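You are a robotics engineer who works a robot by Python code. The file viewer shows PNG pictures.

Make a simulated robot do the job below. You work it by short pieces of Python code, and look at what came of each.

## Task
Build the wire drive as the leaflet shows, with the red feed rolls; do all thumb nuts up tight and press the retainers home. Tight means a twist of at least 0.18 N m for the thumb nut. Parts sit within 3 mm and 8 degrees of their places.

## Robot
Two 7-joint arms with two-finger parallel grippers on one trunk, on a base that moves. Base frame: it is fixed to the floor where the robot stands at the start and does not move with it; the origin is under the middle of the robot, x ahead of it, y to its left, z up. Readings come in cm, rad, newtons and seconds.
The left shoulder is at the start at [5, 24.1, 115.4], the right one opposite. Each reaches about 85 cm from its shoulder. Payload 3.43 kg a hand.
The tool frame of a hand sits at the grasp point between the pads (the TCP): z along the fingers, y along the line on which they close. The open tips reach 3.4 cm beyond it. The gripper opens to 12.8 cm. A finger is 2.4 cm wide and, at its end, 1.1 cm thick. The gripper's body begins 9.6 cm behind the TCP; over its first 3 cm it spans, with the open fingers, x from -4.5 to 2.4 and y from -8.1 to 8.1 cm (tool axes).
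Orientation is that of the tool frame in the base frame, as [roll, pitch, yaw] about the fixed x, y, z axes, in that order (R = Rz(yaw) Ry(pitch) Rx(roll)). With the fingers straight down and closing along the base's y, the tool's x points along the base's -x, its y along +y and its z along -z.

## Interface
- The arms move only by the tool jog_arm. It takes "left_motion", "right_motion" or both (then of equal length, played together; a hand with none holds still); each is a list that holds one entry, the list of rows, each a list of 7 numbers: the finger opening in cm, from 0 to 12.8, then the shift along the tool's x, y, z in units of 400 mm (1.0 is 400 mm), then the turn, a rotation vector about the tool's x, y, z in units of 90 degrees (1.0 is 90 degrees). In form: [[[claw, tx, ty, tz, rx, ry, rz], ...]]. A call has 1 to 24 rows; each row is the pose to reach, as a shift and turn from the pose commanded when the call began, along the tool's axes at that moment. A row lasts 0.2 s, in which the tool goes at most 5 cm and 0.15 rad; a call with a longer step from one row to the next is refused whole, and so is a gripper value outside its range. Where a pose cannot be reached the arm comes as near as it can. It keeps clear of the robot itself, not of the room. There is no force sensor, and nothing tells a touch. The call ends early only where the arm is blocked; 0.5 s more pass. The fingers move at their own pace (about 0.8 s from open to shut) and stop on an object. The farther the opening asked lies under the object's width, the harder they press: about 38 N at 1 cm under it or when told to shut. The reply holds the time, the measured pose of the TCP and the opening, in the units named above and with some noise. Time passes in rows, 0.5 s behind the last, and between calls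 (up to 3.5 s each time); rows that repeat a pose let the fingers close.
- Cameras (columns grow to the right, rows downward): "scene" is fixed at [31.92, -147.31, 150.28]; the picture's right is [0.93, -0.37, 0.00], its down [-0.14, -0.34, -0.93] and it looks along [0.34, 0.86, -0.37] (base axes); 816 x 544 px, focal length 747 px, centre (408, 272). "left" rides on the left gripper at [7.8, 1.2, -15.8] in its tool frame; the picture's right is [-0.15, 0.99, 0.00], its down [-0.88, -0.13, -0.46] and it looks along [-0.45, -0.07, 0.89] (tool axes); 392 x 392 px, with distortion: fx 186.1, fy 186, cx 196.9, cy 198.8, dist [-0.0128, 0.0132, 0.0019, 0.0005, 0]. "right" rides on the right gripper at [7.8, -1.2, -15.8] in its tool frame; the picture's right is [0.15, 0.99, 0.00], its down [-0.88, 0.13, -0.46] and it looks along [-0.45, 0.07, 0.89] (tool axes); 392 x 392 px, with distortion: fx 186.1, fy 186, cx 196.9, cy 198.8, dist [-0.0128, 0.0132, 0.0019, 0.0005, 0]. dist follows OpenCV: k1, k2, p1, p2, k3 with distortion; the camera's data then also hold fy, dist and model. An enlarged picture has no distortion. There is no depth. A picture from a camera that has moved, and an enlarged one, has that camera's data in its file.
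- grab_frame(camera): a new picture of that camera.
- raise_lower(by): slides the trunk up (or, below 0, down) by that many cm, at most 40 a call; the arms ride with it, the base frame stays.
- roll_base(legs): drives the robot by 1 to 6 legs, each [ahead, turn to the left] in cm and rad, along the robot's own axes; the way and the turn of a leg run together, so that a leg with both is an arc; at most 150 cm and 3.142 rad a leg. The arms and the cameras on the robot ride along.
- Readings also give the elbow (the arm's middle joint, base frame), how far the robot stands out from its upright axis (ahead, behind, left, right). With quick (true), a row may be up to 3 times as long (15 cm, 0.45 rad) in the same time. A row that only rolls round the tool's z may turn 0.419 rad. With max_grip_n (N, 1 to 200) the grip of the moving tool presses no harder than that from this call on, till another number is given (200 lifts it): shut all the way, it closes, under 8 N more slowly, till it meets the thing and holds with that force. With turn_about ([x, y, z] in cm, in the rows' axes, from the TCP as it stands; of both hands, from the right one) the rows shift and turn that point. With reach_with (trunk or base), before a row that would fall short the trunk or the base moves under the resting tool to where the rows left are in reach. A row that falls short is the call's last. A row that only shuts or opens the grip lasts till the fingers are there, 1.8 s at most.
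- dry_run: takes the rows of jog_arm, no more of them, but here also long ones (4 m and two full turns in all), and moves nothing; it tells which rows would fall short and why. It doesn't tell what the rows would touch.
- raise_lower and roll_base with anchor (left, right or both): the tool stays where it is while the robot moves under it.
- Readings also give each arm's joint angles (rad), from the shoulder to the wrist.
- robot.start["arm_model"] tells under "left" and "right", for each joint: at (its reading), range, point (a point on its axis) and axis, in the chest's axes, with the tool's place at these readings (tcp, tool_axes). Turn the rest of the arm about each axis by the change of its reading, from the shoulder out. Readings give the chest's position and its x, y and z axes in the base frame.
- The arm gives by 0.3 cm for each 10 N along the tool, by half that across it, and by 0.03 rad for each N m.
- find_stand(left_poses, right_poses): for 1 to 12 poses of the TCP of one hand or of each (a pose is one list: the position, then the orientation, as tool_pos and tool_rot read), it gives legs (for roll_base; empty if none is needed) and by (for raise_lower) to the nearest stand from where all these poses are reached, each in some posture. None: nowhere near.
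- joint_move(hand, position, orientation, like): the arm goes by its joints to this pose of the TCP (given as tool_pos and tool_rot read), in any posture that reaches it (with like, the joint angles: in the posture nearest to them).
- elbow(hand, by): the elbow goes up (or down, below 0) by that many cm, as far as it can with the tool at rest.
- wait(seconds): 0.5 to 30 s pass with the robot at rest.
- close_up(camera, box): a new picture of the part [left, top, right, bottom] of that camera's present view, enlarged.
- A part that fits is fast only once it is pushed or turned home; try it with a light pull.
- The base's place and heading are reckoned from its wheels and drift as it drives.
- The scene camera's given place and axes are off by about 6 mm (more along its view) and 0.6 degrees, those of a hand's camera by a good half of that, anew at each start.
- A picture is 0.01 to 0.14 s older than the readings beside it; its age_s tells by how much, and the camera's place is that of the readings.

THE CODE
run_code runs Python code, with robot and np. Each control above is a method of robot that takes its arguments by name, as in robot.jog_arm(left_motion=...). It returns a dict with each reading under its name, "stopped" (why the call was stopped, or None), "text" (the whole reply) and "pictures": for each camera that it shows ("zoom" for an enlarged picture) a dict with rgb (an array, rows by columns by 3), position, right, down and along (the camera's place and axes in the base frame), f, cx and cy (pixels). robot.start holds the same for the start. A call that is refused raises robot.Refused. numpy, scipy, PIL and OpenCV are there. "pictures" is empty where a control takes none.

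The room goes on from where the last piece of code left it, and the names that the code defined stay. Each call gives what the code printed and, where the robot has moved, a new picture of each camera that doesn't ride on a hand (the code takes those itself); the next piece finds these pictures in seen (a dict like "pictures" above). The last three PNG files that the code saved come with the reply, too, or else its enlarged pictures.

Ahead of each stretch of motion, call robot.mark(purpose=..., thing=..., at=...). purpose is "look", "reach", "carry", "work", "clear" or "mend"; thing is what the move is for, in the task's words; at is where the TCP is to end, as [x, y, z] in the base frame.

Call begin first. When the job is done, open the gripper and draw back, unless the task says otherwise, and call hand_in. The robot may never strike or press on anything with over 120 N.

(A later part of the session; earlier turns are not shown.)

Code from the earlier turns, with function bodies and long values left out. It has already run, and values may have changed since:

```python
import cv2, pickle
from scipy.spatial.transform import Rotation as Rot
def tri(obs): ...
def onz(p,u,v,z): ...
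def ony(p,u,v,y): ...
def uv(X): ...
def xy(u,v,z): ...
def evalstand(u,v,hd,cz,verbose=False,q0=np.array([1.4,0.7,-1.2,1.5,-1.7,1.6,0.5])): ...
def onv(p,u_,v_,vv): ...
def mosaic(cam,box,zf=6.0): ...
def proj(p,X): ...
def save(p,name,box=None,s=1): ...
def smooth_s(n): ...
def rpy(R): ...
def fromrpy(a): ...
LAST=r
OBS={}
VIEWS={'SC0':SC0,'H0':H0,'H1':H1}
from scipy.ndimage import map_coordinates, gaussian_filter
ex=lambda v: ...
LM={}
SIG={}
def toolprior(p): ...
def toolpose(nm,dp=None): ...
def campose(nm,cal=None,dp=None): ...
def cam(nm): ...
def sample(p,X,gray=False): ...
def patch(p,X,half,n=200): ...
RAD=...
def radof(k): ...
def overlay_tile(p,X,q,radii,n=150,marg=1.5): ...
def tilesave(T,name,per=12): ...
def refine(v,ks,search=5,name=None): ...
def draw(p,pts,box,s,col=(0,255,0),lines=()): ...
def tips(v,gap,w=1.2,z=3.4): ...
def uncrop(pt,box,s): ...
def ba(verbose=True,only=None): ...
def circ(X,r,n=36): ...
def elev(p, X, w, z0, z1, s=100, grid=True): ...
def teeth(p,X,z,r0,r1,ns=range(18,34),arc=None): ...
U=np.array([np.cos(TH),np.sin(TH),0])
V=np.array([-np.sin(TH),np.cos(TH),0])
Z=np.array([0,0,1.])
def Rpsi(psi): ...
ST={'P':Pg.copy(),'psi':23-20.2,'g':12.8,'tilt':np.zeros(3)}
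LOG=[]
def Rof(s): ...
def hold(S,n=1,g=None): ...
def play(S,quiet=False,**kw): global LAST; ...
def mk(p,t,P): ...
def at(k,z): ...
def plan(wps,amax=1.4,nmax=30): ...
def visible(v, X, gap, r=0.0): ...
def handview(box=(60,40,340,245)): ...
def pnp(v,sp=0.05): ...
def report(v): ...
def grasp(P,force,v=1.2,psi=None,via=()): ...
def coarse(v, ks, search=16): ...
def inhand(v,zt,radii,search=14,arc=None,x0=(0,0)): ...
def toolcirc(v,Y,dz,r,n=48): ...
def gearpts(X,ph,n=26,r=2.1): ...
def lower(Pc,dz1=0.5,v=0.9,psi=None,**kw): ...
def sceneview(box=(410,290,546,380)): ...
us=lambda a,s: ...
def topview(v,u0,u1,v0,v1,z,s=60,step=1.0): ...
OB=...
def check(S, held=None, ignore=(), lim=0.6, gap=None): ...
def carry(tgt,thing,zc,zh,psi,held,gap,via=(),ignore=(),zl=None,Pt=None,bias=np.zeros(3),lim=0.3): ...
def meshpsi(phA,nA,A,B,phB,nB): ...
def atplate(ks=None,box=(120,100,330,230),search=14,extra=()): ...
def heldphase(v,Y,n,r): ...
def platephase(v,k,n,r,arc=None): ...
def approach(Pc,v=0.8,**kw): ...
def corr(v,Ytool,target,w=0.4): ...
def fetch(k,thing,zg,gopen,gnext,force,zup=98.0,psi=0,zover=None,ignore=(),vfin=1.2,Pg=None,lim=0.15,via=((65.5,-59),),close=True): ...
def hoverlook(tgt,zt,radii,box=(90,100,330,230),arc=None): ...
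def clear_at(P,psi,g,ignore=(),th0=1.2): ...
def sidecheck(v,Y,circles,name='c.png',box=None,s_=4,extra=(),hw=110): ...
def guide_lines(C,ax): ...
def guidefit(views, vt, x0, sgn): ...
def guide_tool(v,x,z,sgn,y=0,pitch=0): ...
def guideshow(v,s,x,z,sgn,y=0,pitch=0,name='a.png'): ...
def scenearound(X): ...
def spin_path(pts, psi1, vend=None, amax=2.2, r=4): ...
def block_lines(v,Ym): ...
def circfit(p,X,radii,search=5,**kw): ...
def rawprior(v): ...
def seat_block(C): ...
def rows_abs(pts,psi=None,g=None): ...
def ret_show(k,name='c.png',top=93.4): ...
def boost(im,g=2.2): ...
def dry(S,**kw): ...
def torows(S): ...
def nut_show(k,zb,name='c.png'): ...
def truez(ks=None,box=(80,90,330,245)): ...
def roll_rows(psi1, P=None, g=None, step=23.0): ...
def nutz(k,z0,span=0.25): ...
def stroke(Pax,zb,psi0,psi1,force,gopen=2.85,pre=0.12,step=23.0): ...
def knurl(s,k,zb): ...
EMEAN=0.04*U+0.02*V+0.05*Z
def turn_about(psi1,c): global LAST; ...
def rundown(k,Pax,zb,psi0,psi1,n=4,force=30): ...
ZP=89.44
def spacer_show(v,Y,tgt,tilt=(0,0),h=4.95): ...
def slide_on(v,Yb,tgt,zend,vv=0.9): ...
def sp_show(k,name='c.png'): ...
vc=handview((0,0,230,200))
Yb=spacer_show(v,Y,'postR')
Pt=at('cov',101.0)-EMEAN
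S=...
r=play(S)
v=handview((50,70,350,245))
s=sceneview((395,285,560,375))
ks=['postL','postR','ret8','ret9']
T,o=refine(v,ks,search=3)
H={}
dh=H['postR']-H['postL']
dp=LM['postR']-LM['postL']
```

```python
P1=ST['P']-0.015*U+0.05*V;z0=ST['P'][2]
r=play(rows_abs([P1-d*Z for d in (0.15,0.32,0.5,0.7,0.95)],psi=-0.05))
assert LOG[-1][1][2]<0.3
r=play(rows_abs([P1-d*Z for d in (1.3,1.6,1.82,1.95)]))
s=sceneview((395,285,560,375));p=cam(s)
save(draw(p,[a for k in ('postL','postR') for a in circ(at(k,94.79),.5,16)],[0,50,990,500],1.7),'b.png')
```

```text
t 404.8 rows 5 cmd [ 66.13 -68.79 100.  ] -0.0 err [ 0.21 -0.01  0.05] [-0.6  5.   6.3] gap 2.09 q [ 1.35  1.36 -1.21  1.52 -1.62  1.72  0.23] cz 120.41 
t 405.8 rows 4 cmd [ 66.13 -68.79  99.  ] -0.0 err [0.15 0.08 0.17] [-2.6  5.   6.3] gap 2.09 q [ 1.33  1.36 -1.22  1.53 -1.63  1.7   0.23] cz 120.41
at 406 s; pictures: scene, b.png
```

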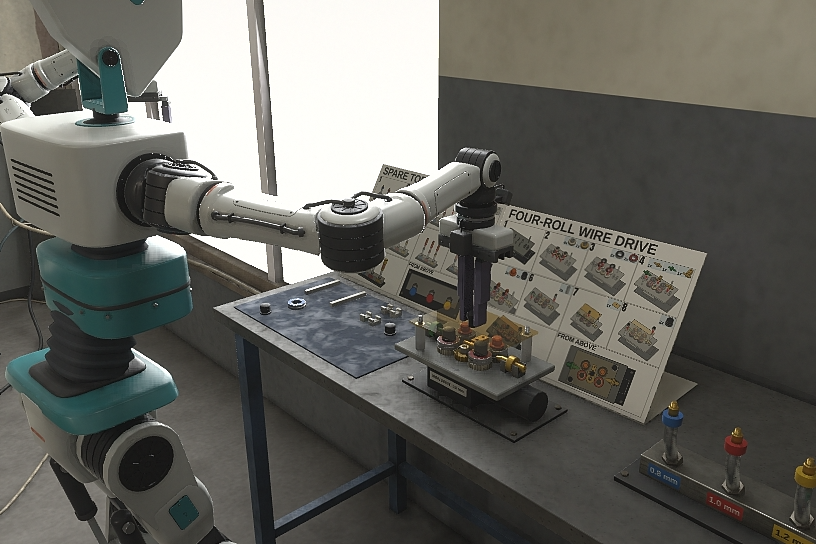

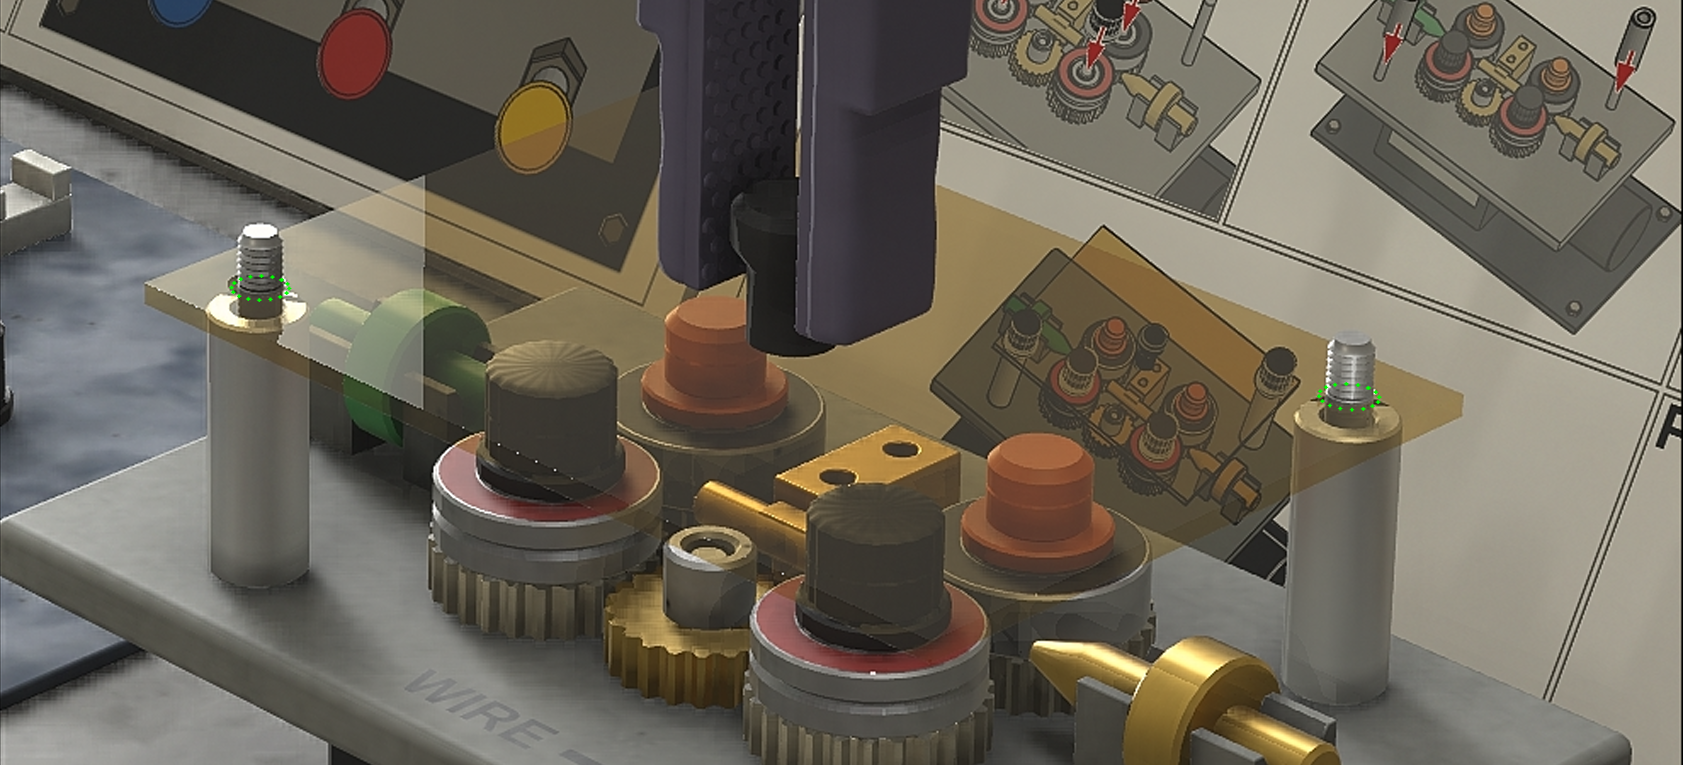

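```python
for i,uu in enumerate(np.linspace(60.6,71.8,8)):
    for j,vv in enumerate(np.linspace(-60.6,-77,11)): OB['lid%d_%d'%(i,j)]=(xy(uu,vv,0),1.4,94.8)
OB['knobP']=(LM['cov'],1.1,97.35)
for i,vv in enumerate((-12.1,-21.9)):
    for j,uu in enumerate(np.arange(70.2,80,1.)): OB['stick%d%d'%(i,j)]=(xy(uu,vv,0),.6,83.4)
r=fetch('nut0','thumb nut',86.42,3.2,3.2,30,psi=50,ignore=('knobP',),via=((65,-56),),zup=102.5,zover=93.5,lim=0.03,Pg=at('nut0',86.42)-0.04*U)
assert 2.0<r['right_finger_gap']<2.35
Pt=at('postL',100.4)-EMEAN;mk('carry','thumb nut',Pt)
S=plan([dict(P=ST['P']+1.2*Z,v=1.5,r=0),dict(P=ST['P']+7*Z,psi=55,r=4),dict(P=xy(60.3,-52,102),psi=105,r=4),dict(P=np.r_[Pt[:2],102],psi=120,r=1.2),dict(P=Pt,v=1.5)]);print(len(S))
assert check(S,(1.3,4.2),('postL',),gap=2.2)>0.3
r=play(S)
PLATEK=['PIN','postL','postR','ret8','ret9']
v=handview((60,100,330,245));save(VIEWS[v],'a.png')
Y,t,rs=inhand(v,2.22,RAD['nut']);print(Y,rs)
s=sidecheck(v,Y,[(0,1.13),(1.55,1.28),(1.88,1.28)],s_=5,hw=90,extra=circ(at('postL',95.0),.4,8))
```

```text
clearance {} plate 6.48
t 412.1 rows 22 cmd [ 57.03 -14.54  86.42] 50.0 err [-0.15 -0.07 -0.07] [-1.5 -3.4  4.8] gap 2.18 q [ 1.26  0.14 -1.57  1.66 -1.88  1.56  0.73] cz 120.41 
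17
  clearance {} plate 7.03
t 415.8 rows 17 cmd [ 60.93 -61.05 100.35] 120.0 err [-0.07 -0.13  0.21] [-3.8 -7.5 -0.9] gap 2.18 q [ 1.42  1.46 -1.29  1.92 -1.55  1.7  -1.56] cz 120.37 
[0.014 0.011 2.22 ] [1.128]
at 416 s; pictures: scene, a.png, c.png
```

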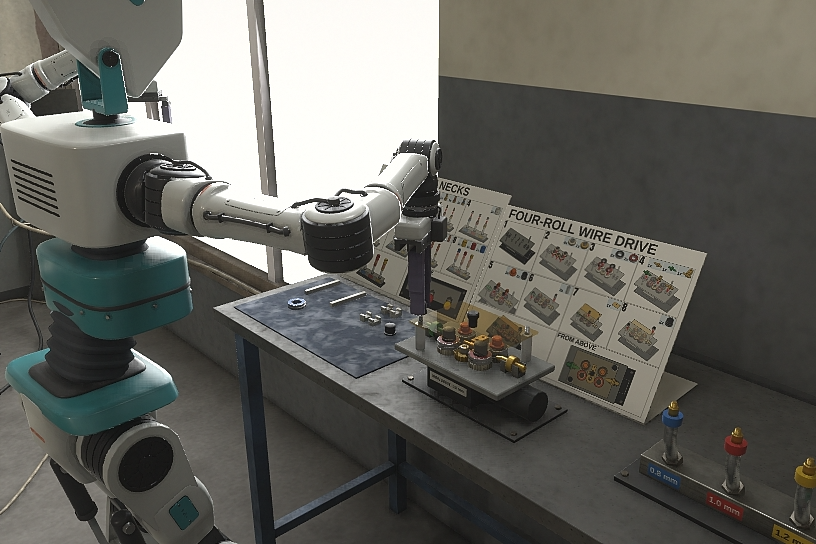

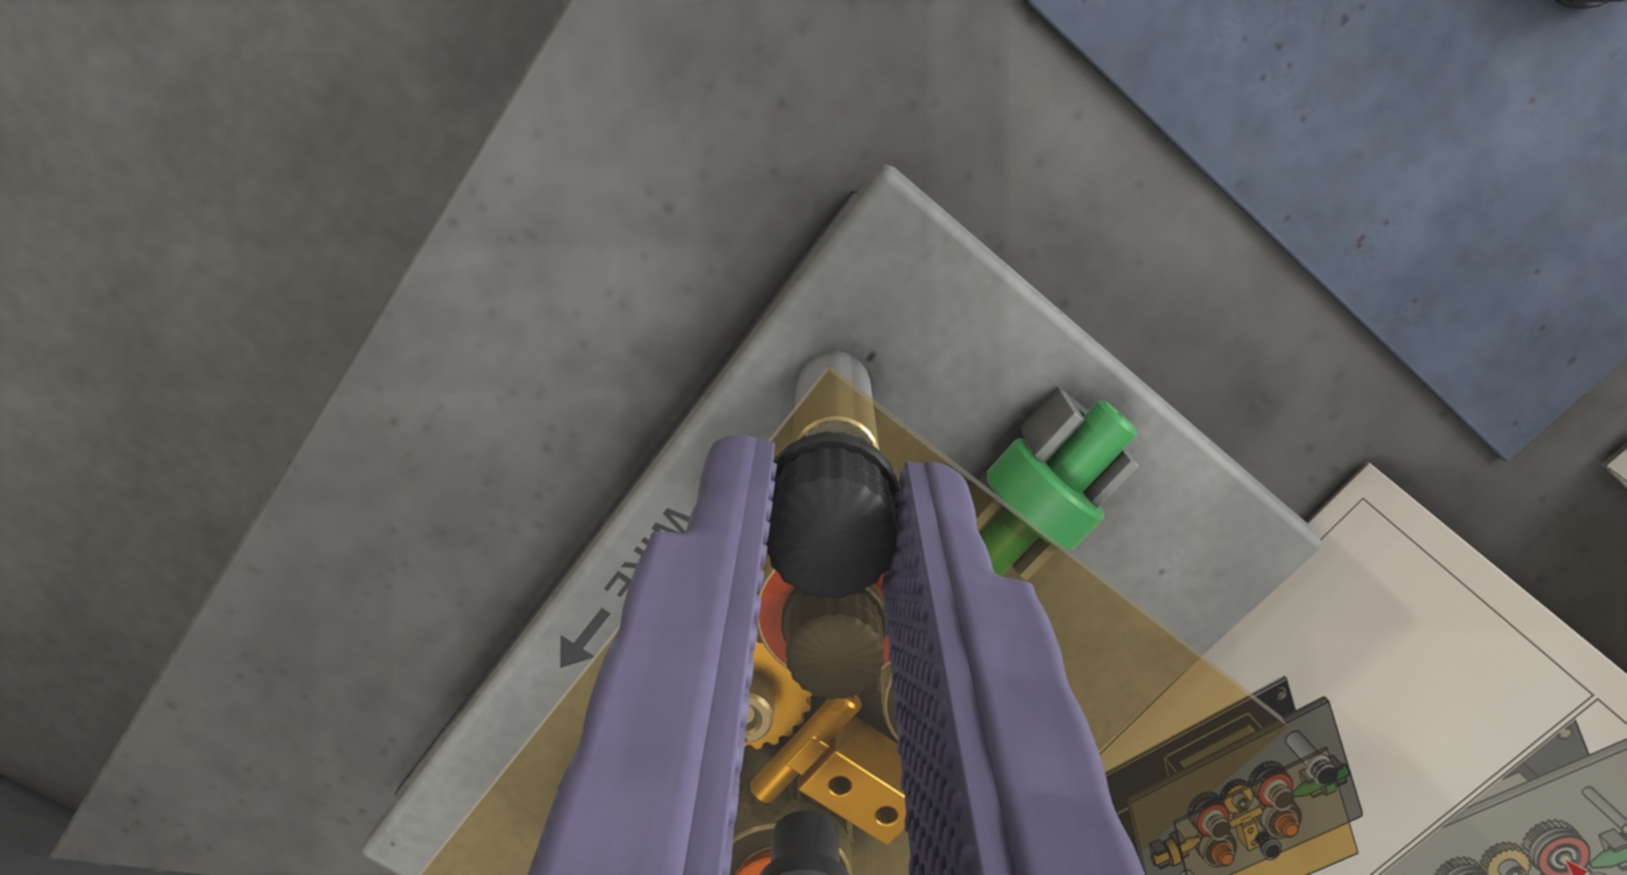

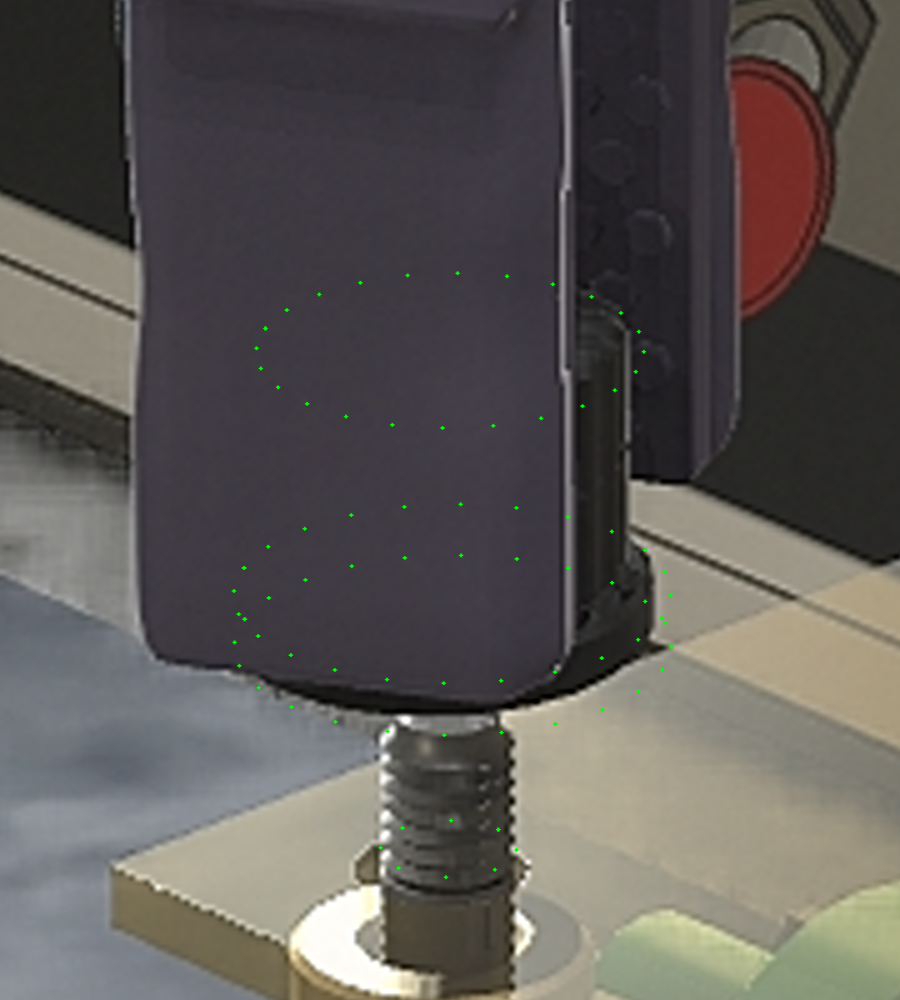

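```python
RAD['mh']=(0.32,)
for k,m in (('mh1','m1'),('mh2','m2')):
    pts=[]
    for n in ('H84','H46','H52','H91'):
        q_,rs,_=circfit(cam(n),at(m,91.84),(0.32,),4,rtol=0.015);pts.append(onz(cam(n),*q_,91.84))
    LM[k]=np.median(pts,0);print(k,[uv(a)[:2].round(2).tolist() for a in pts])
def darkspot(p,q,rad=9):
    x,y=int(round(q[0])),int(round(q[1]));g=gaussian_filter(p['rgb'][y-rad-6:y+rad+7,x-rad-6:x+rad+7].astype(float).mean(2),1.2)
    w=np.clip(np.median(g)-g,0,None);w=np.clip(w-0.4*w[6:-6,6:-6].max(),0,None);w[:6]=0;w[-6:]=0;w[:,:6]=0;w[:,-6:]=0
    yy,xx=np.mgrid[:g.shape[0],:g.shape[1]];return np.array([(w*xx).sum()/w.sum()+x-rad-6,(w*yy).sum()/w.sum()+y-rad-6])
for k,obs in dict(dotL=[('H75',(567,215)),('H84',(245,536)),('H46',(275,683))],dotR=[('H46',(1047,311)),('H52',(976,257)),('H14',(786,257))],dotB=[('H46',(282,275)),('H84',(213,107)),('H75',(1044,320))]).items():
    X,e=tri([(cam(n),*darkspot(cam(n),q_)) for n,q_ in obs]);LM[k]=X;print(k,uv(X).round(2),e.round(3))
ks=['mh1','mh2'];print(coarse(v,ks,10));T,o=refine(v,ks,search=3,name='b.png')
for k in ('dotL','dotB'): OBS[v][k]=darkspot(cam(v),proj(cam(v),LM[k]),7);SIG[(v,k)]=0.7
pnp(v,0.07);report(v);OBS.pop(v)
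Y=inhand(v,2.15,RAD['nut'])[0];print(Y);s=sidecheck(v,Y,[(0,1.13),(1.55,1.28),(1.88,1.28)],s_=5,hw=90,extra=circ(at('postL',95.0),.4,8))
P,R=toolpose(v);print('bottom-post',uv(P+R@(Y+[0,0,1.88])-LM['postL']))
```

```text
mh1 [[67.36, -68.8], [67.37, -68.81], [67.36, -68.82], [67.38, -68.81]]
mh2 [[68.96, -68.79], [68.97, -68.8], [68.94, -68.83], [68.97, -68.8]]
dotL [ 61.17 -59.89  89.44] [0.013 0.004 0.015]
dotR [ 72.42 -74.99  89.46] [0.005 0.003 0.003]
dotB [ 70.79 -59.56  89.47] [0.011 0.002 0.01 ]
(np.float64(5.309484272237666), 2, -1)
H94 pnp [-0.066 -0.009  0.044] [-0.1  0.  -0.3] {'mh1': (-0.0, 0.3), 'mh2': (-0.2, 0.2), 'dotL': (0.2, -0.9), 'dotB': (-0.2, 0.3)}
H94 true-cmd [-0.099 -0.077  0.149] rot [-3.  -7.1 -1.6]
[0.045 0.006 2.15 ]
bottom-post [-0.127 -0.067  0.588]
at 416 s; pictures: b.png, c.png
```

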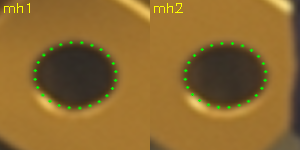

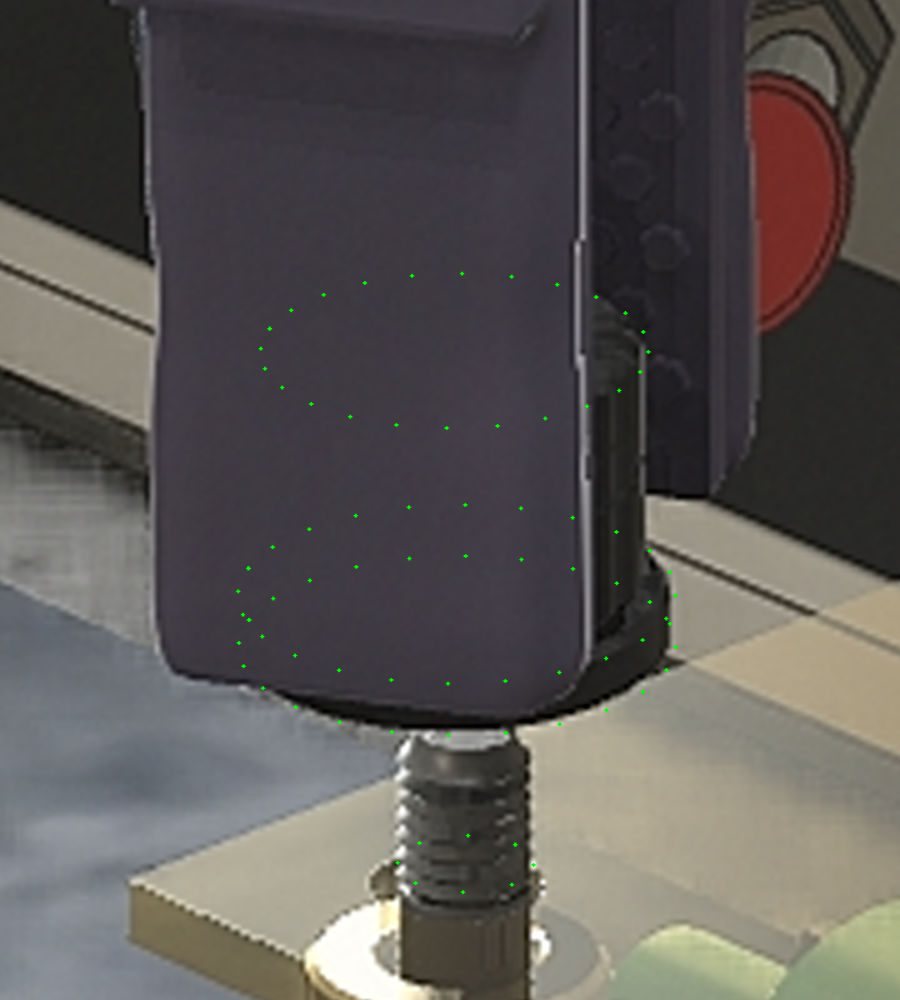

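```python
import inspect
print(ST, uv(ST['P']), v, Y)
Yb=Y+np.array([0,0,1.88]); Pc=corr(v,Yb,LM['postL'],0.5); print(uv(Pc), uv(LM['postL']))
```

```text
{'P': array([ 78.265, -36.251, 100.35 ]), 'psi': np.float64(120.0), 'g': np.float64(0.0), 'tilt': array([0., 0., 0.])} [ 60.933 -61.046 100.35 ] H94 [0.045 0.006 2.15 ]
[ 60.991 -61.027  99.812] [ 60.973 -61.026  95.881]
at 416 s; pictures: none, as the robot has not moved
```

```python
mk('work','thumb nut',np.r_[Pc[:2],Pc[2]-0.7])
r=play(rows_abs([np.r_[Pc[:2],z] for z in Pc[2]+np.array([0.25,0.1,-0.08,-0.3,-0.5,-0.7])]))
zb=r['right_tool_pos'][2]-Yb[2];print('nut bottom',zb,'below top',LM['postL'][2]-zb)
im=nut_show('postL',zb)
```

```text
t 417.2 rows 6 cmd [ 60.99 -61.03  99.11] 120.0 err [ 0.05 -0.06  0.26] [-0.3 -5.5 -3.9] gap 2.18 q [ 1.4   1.46 -1.3   1.92 -1.56  1.67 -1.56] cz 120.38 
nut bottom 95.34 below top 0.5414670363868481
at 417 s; pictures: scene, c.png
```

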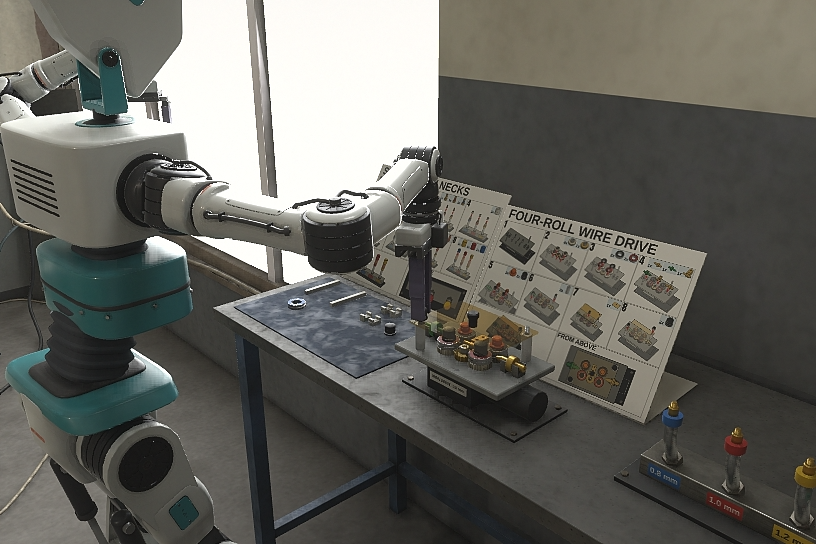

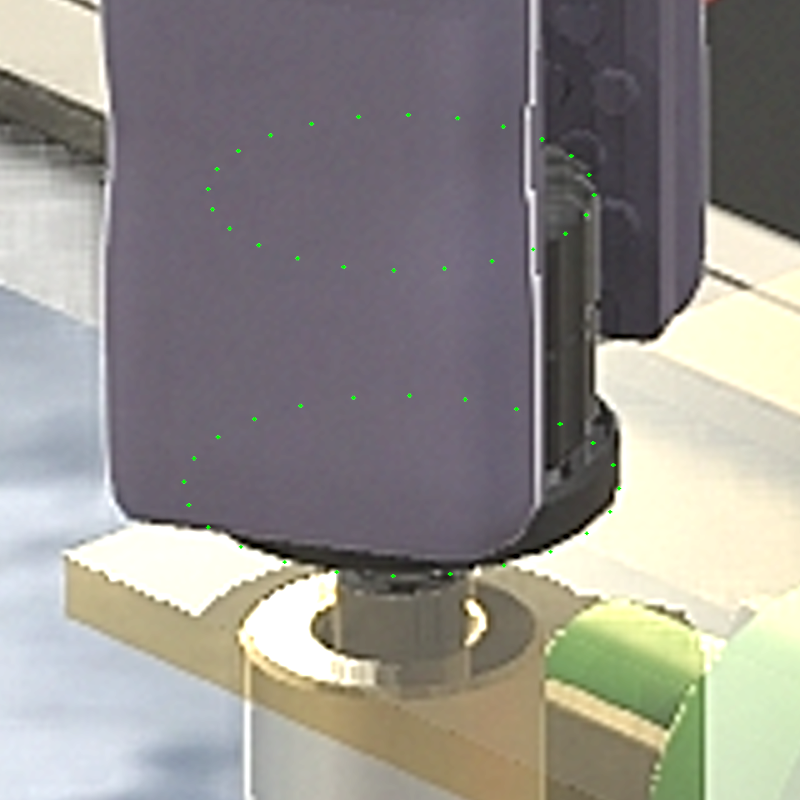

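```python
S=roll_rows(-130.);dry(S)
```

```text
at 417 s; pictures: scene
```

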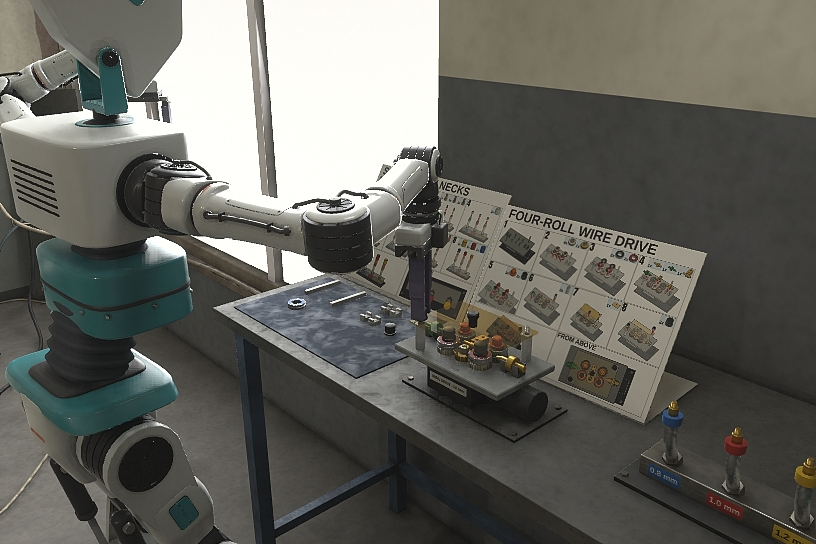

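```python
t=dry(S);print(t)
print(check(S,ignore=('postL',)))
```

```text
every row is in reach
  clearance {} plate 6.59
0.9118543425073966
at 417 s; pictures: scene
```

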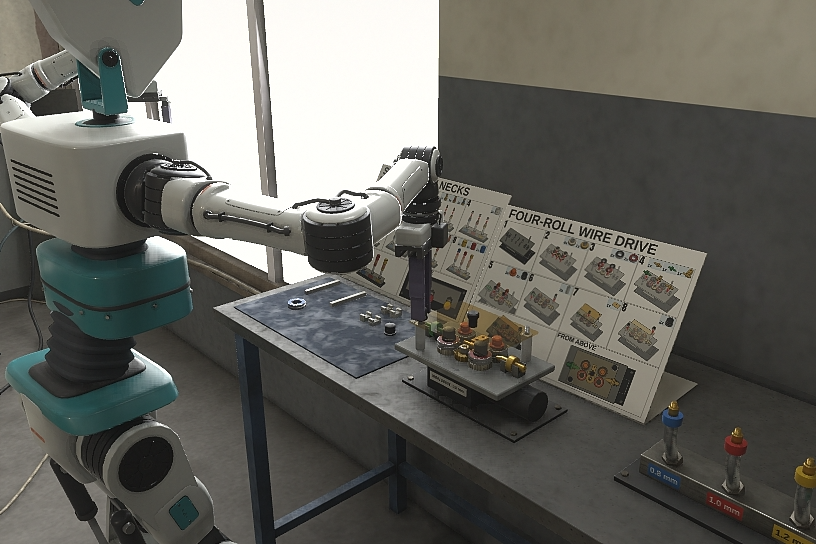

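```python
Pax=turn_about(-130.,Y);print(uv(Pax))
o,s=nutz('postL',95.28,0.3);zb=np.median(o);im=nut_show('postL',zb)
print('by reading',LAST['right_tool_pos'][2]-Yb[2])
```

```text
t 420.2 err [ 0.06 -0.04  0.15] None 2.16 [1.251, 1.452, -1.157, 1.911, -1.573, 1.674, 2.801]
[ 60.974 -60.985  99.112]
  nut bottom by rim front, rim back, flange [95.26  95.28  95.244]
by reading 95.23
at 420 s; pictures: scene, c.png
```

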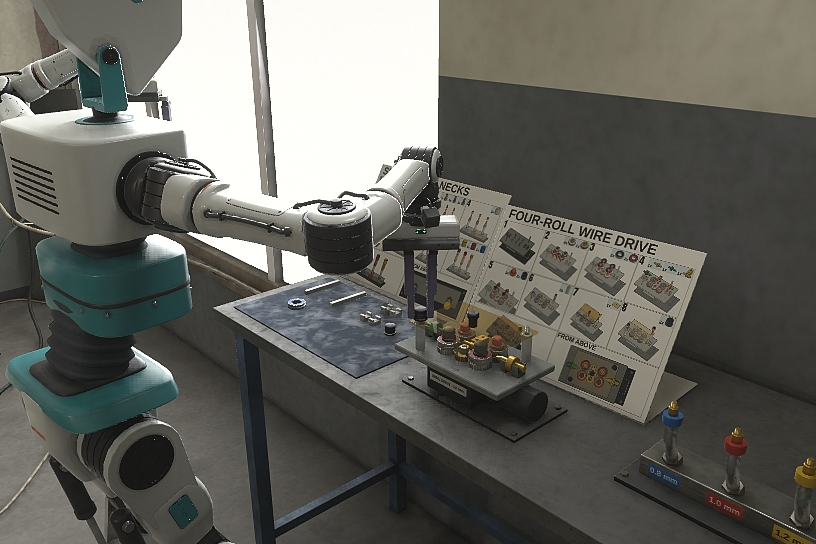

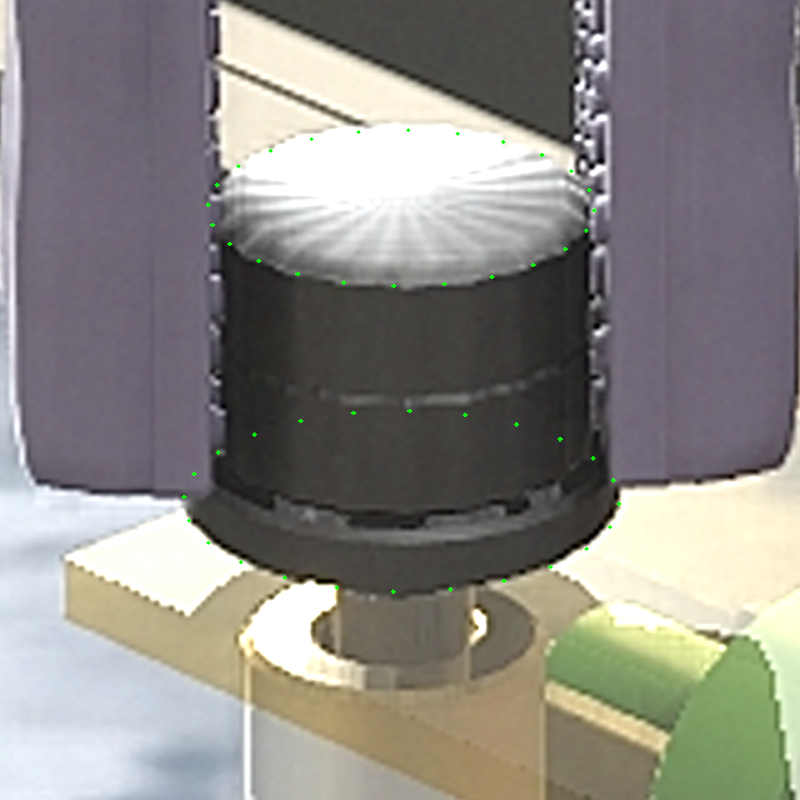

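```python
t=dry(roll_rows(185.));print(t)
assert t=='every row is in reach'
mk('work','thumb nut',np.r_[Pax[:2],98.9])
zb,s=rundown('postL',Pax,zb,185.,-130.,n=4,force=30)
im=nut_show('postL',zb)
```

```text
every row is in reach
t 425.2 rows 19 cmd [ 60.97 -60.99  99.34] 185.0 err [ 0.14 -0.08  0.1 ] [-2.5 -1.2 -0.2] gap 2.16 q [ 1.13  1.44 -1.03  1.91 -1.59  1.69 -2.7 ] cz 120.99 
t 428.8 rows 16 cmd [ 60.97 -60.99  99.22] -130.0 err [ 0.05 -0.06  0.16] [ 0.4  0.5 -2.6] gap 2.16 q [ 1.05  1.44 -0.95  1.91 -1.6   1.7   2.8 ] cz 121.0 
  nut bottom by rim front, rim back, flange [95.148 95.18  95.144]
t 433.8 rows 19 cmd [ 60.97 -60.99  99.23] 185.0 err [ 0.05 -0.1   0.16] [ 0.7 -0.9  5.8] gap 2.16 q [ 1.11  1.44 -1.01  1.91 -1.59  1.69 -2.7 ] cz 121.01 
t 437.4 rows 16 cmd [ 60.97 -60.99  99.11] -130.0 err [ 0.06 -0.01  0.13] [ 2.6 -0.1  3.4] gap 2.15 q [ 1.04  1.44 -0.94  1.91 -1.6   1.7   2.8 ] cz 121.06 
  nut bottom by rim front, rim back, flange [95.044 95.068 95.036]
t 442.2 rows 19 cmd [ 60.97 -60.99  99.12] 185.0 err [ 0.08 -0.04  0.1 ] [ 0.7 -0.9  4.8] gap 2.23 q [ 1.13  1.44 -1.03  1.91 -1.58  1.68 -2.7 ] cz 120.9 
t 445.8 rows 16 cmd [ 60.97 -60.99  99.  ] -130.0 err [ 0.14 -0.22  0.09] [4.6 0.8 3.4] gap 2.23 q [ 1.02  1.44 -0.92  1.91 -1.6   1.69  2.79] cz 121.12 
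  nut bottom by rim front, rim back, flange [94.928 94.96  94.924]
t 450.8 rows 19 cmd [ 60.97 -60.99  99.01] 185.0 err [-0.03 -0.04  0.11] [ 0.7 -0.9  3.8] gap 2.19 q [ 0.99  1.43 -0.9   1.92 -1.61  1.69 -2.7 ] cz 121.09 
t 454.4 rows 16 cmd [ 60.97 -60.99  98.89] -130.0 err [0.14 0.08 0.03] [ 0.4  0.5 10.4] gap 2.19 q [ 0.93  1.43 -0.83  1.92 -1.62  1.7   2.79] cz 121.32 
  nut bottom by rim front, rim back, flange [94.84  94.864 94.832]
[95.26  95.148 95.044 94.928 94.84 ] full stroke 0.107
at 454 s; pictures: scene, c.png
```

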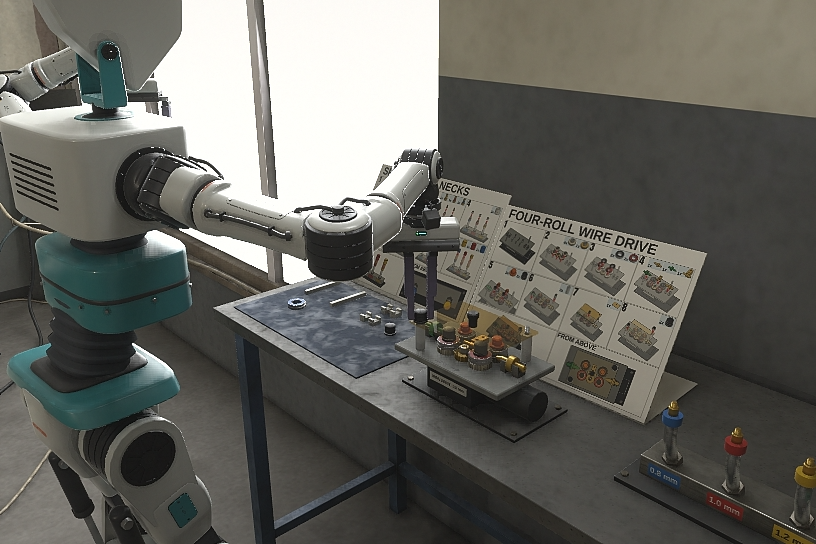

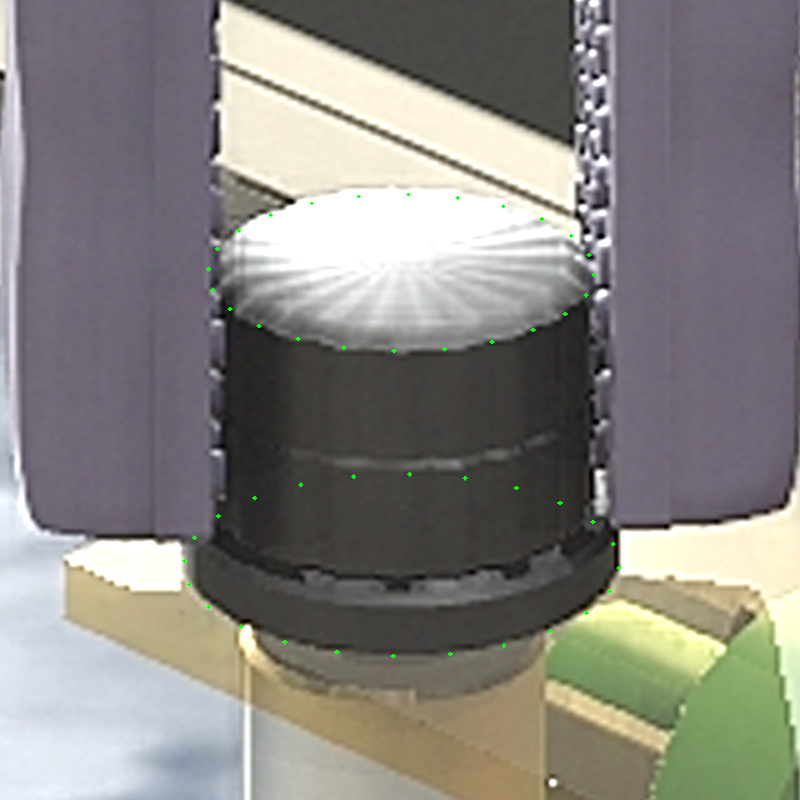

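```python
r=robot.grab_frame(camera='right');print([k for k in r.keys()])
E=[]
for i in range(8):
    r=robot.grab_frame(camera='right')
    if 'right_tool_rot' in r:
        E.append(Rot.from_matrix(fromrpy(r['right_tool_rot'])@Rpsi(ST['psi']).T).as_rotvec()*1000)
print(np.round(E,1))
print([ (round(l[0][3]),round(l[2][2]*1000,1)) for l in LOG[-40:]])
```

```text
['stopped', 'text', 'taken', 'pictures']
[]
[(-150, np.float64(6.4)), (-150, np.float64(-2.6)), (-35, np.float64(1.3)), (95, np.float64(-1.6)), (95, np.float64(-1.6)), (180, np.float64(0.0)), (-138, np.float64(-1.0)), (180, np.float64(1.0)), (-138, np.float64(2.0)), (180, np.float64(5.0)), (-138, np.float64(-3.0)), (180, np.float64(-1.0)), (-138, np.float64(13.0)), (-138, np.float64(1.0)), (-50, np.float64(-0.9)), (-10, np.float64(3.0)), (-10, np.float64(1.0)), (-10, np.float64(1.0)), (-10, np.float64(1.0)), (0, np.float64(-1.6)), (0, np.float64(-1.6)), (0, np.float64(-1.6)), (0, np.float64(-1.6)), (0, np.float64(-1.6)), (0, np.float64(5.4)), (0, np.float64(5.4)), (0, np.float64(6.3)), (0, np.float64(6.3)), (0, np.float64(5.3)), (50, np.float64(4.8)), (120, np.float64(-0.9)), (120, np.float64(-3.9)), (185, np.float64(-0.2)), (-130, np.float64(-2.6)), (185, np.float64(5.8)), (-130, np.float64(3.4)), (185, np.float64(4.8)), (-130, np.float64(3.4)), (185, np.float64(3.8)), (-130, np.float64(10.4))]
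at 454 s; pictures: none, as the robot has not moved
```

```python
s_before=s;im0=nut_show('postL',zb,None)
r=stroke(Pax,zb,-55.,-130.,30,pre=0.03,step=10)
o,s=nutz('postL',zb,0.15);im1=nut_show('postL',zb,None)
save(np.hstack([im0,im1]),'c.png')
```

```text
t 457.4 rows 9 cmd [ 60.97 -60.99  98.92] -55.0 err [0.05 0.   0.07] [2.9 2.8 3.4] gap 2.13 q [ 0.91  1.42 -0.81  1.91 -1.62  1.7   1.48] cz 121.31 
t 459.2 rows 7 cmd [ 60.97 -60.99  98.89] -130.0 err [0.08 0.05 0.13] [-0.2 -1.9  9.4] gap 2.16 q [ 0.88  1.42 -0.78  1.92 -1.62  1.7   2.79] cz 121.32 
  nut bottom by rim front, rim back, flange [94.838 94.866 94.834]
at 459 s; pictures: scene, c.png
```

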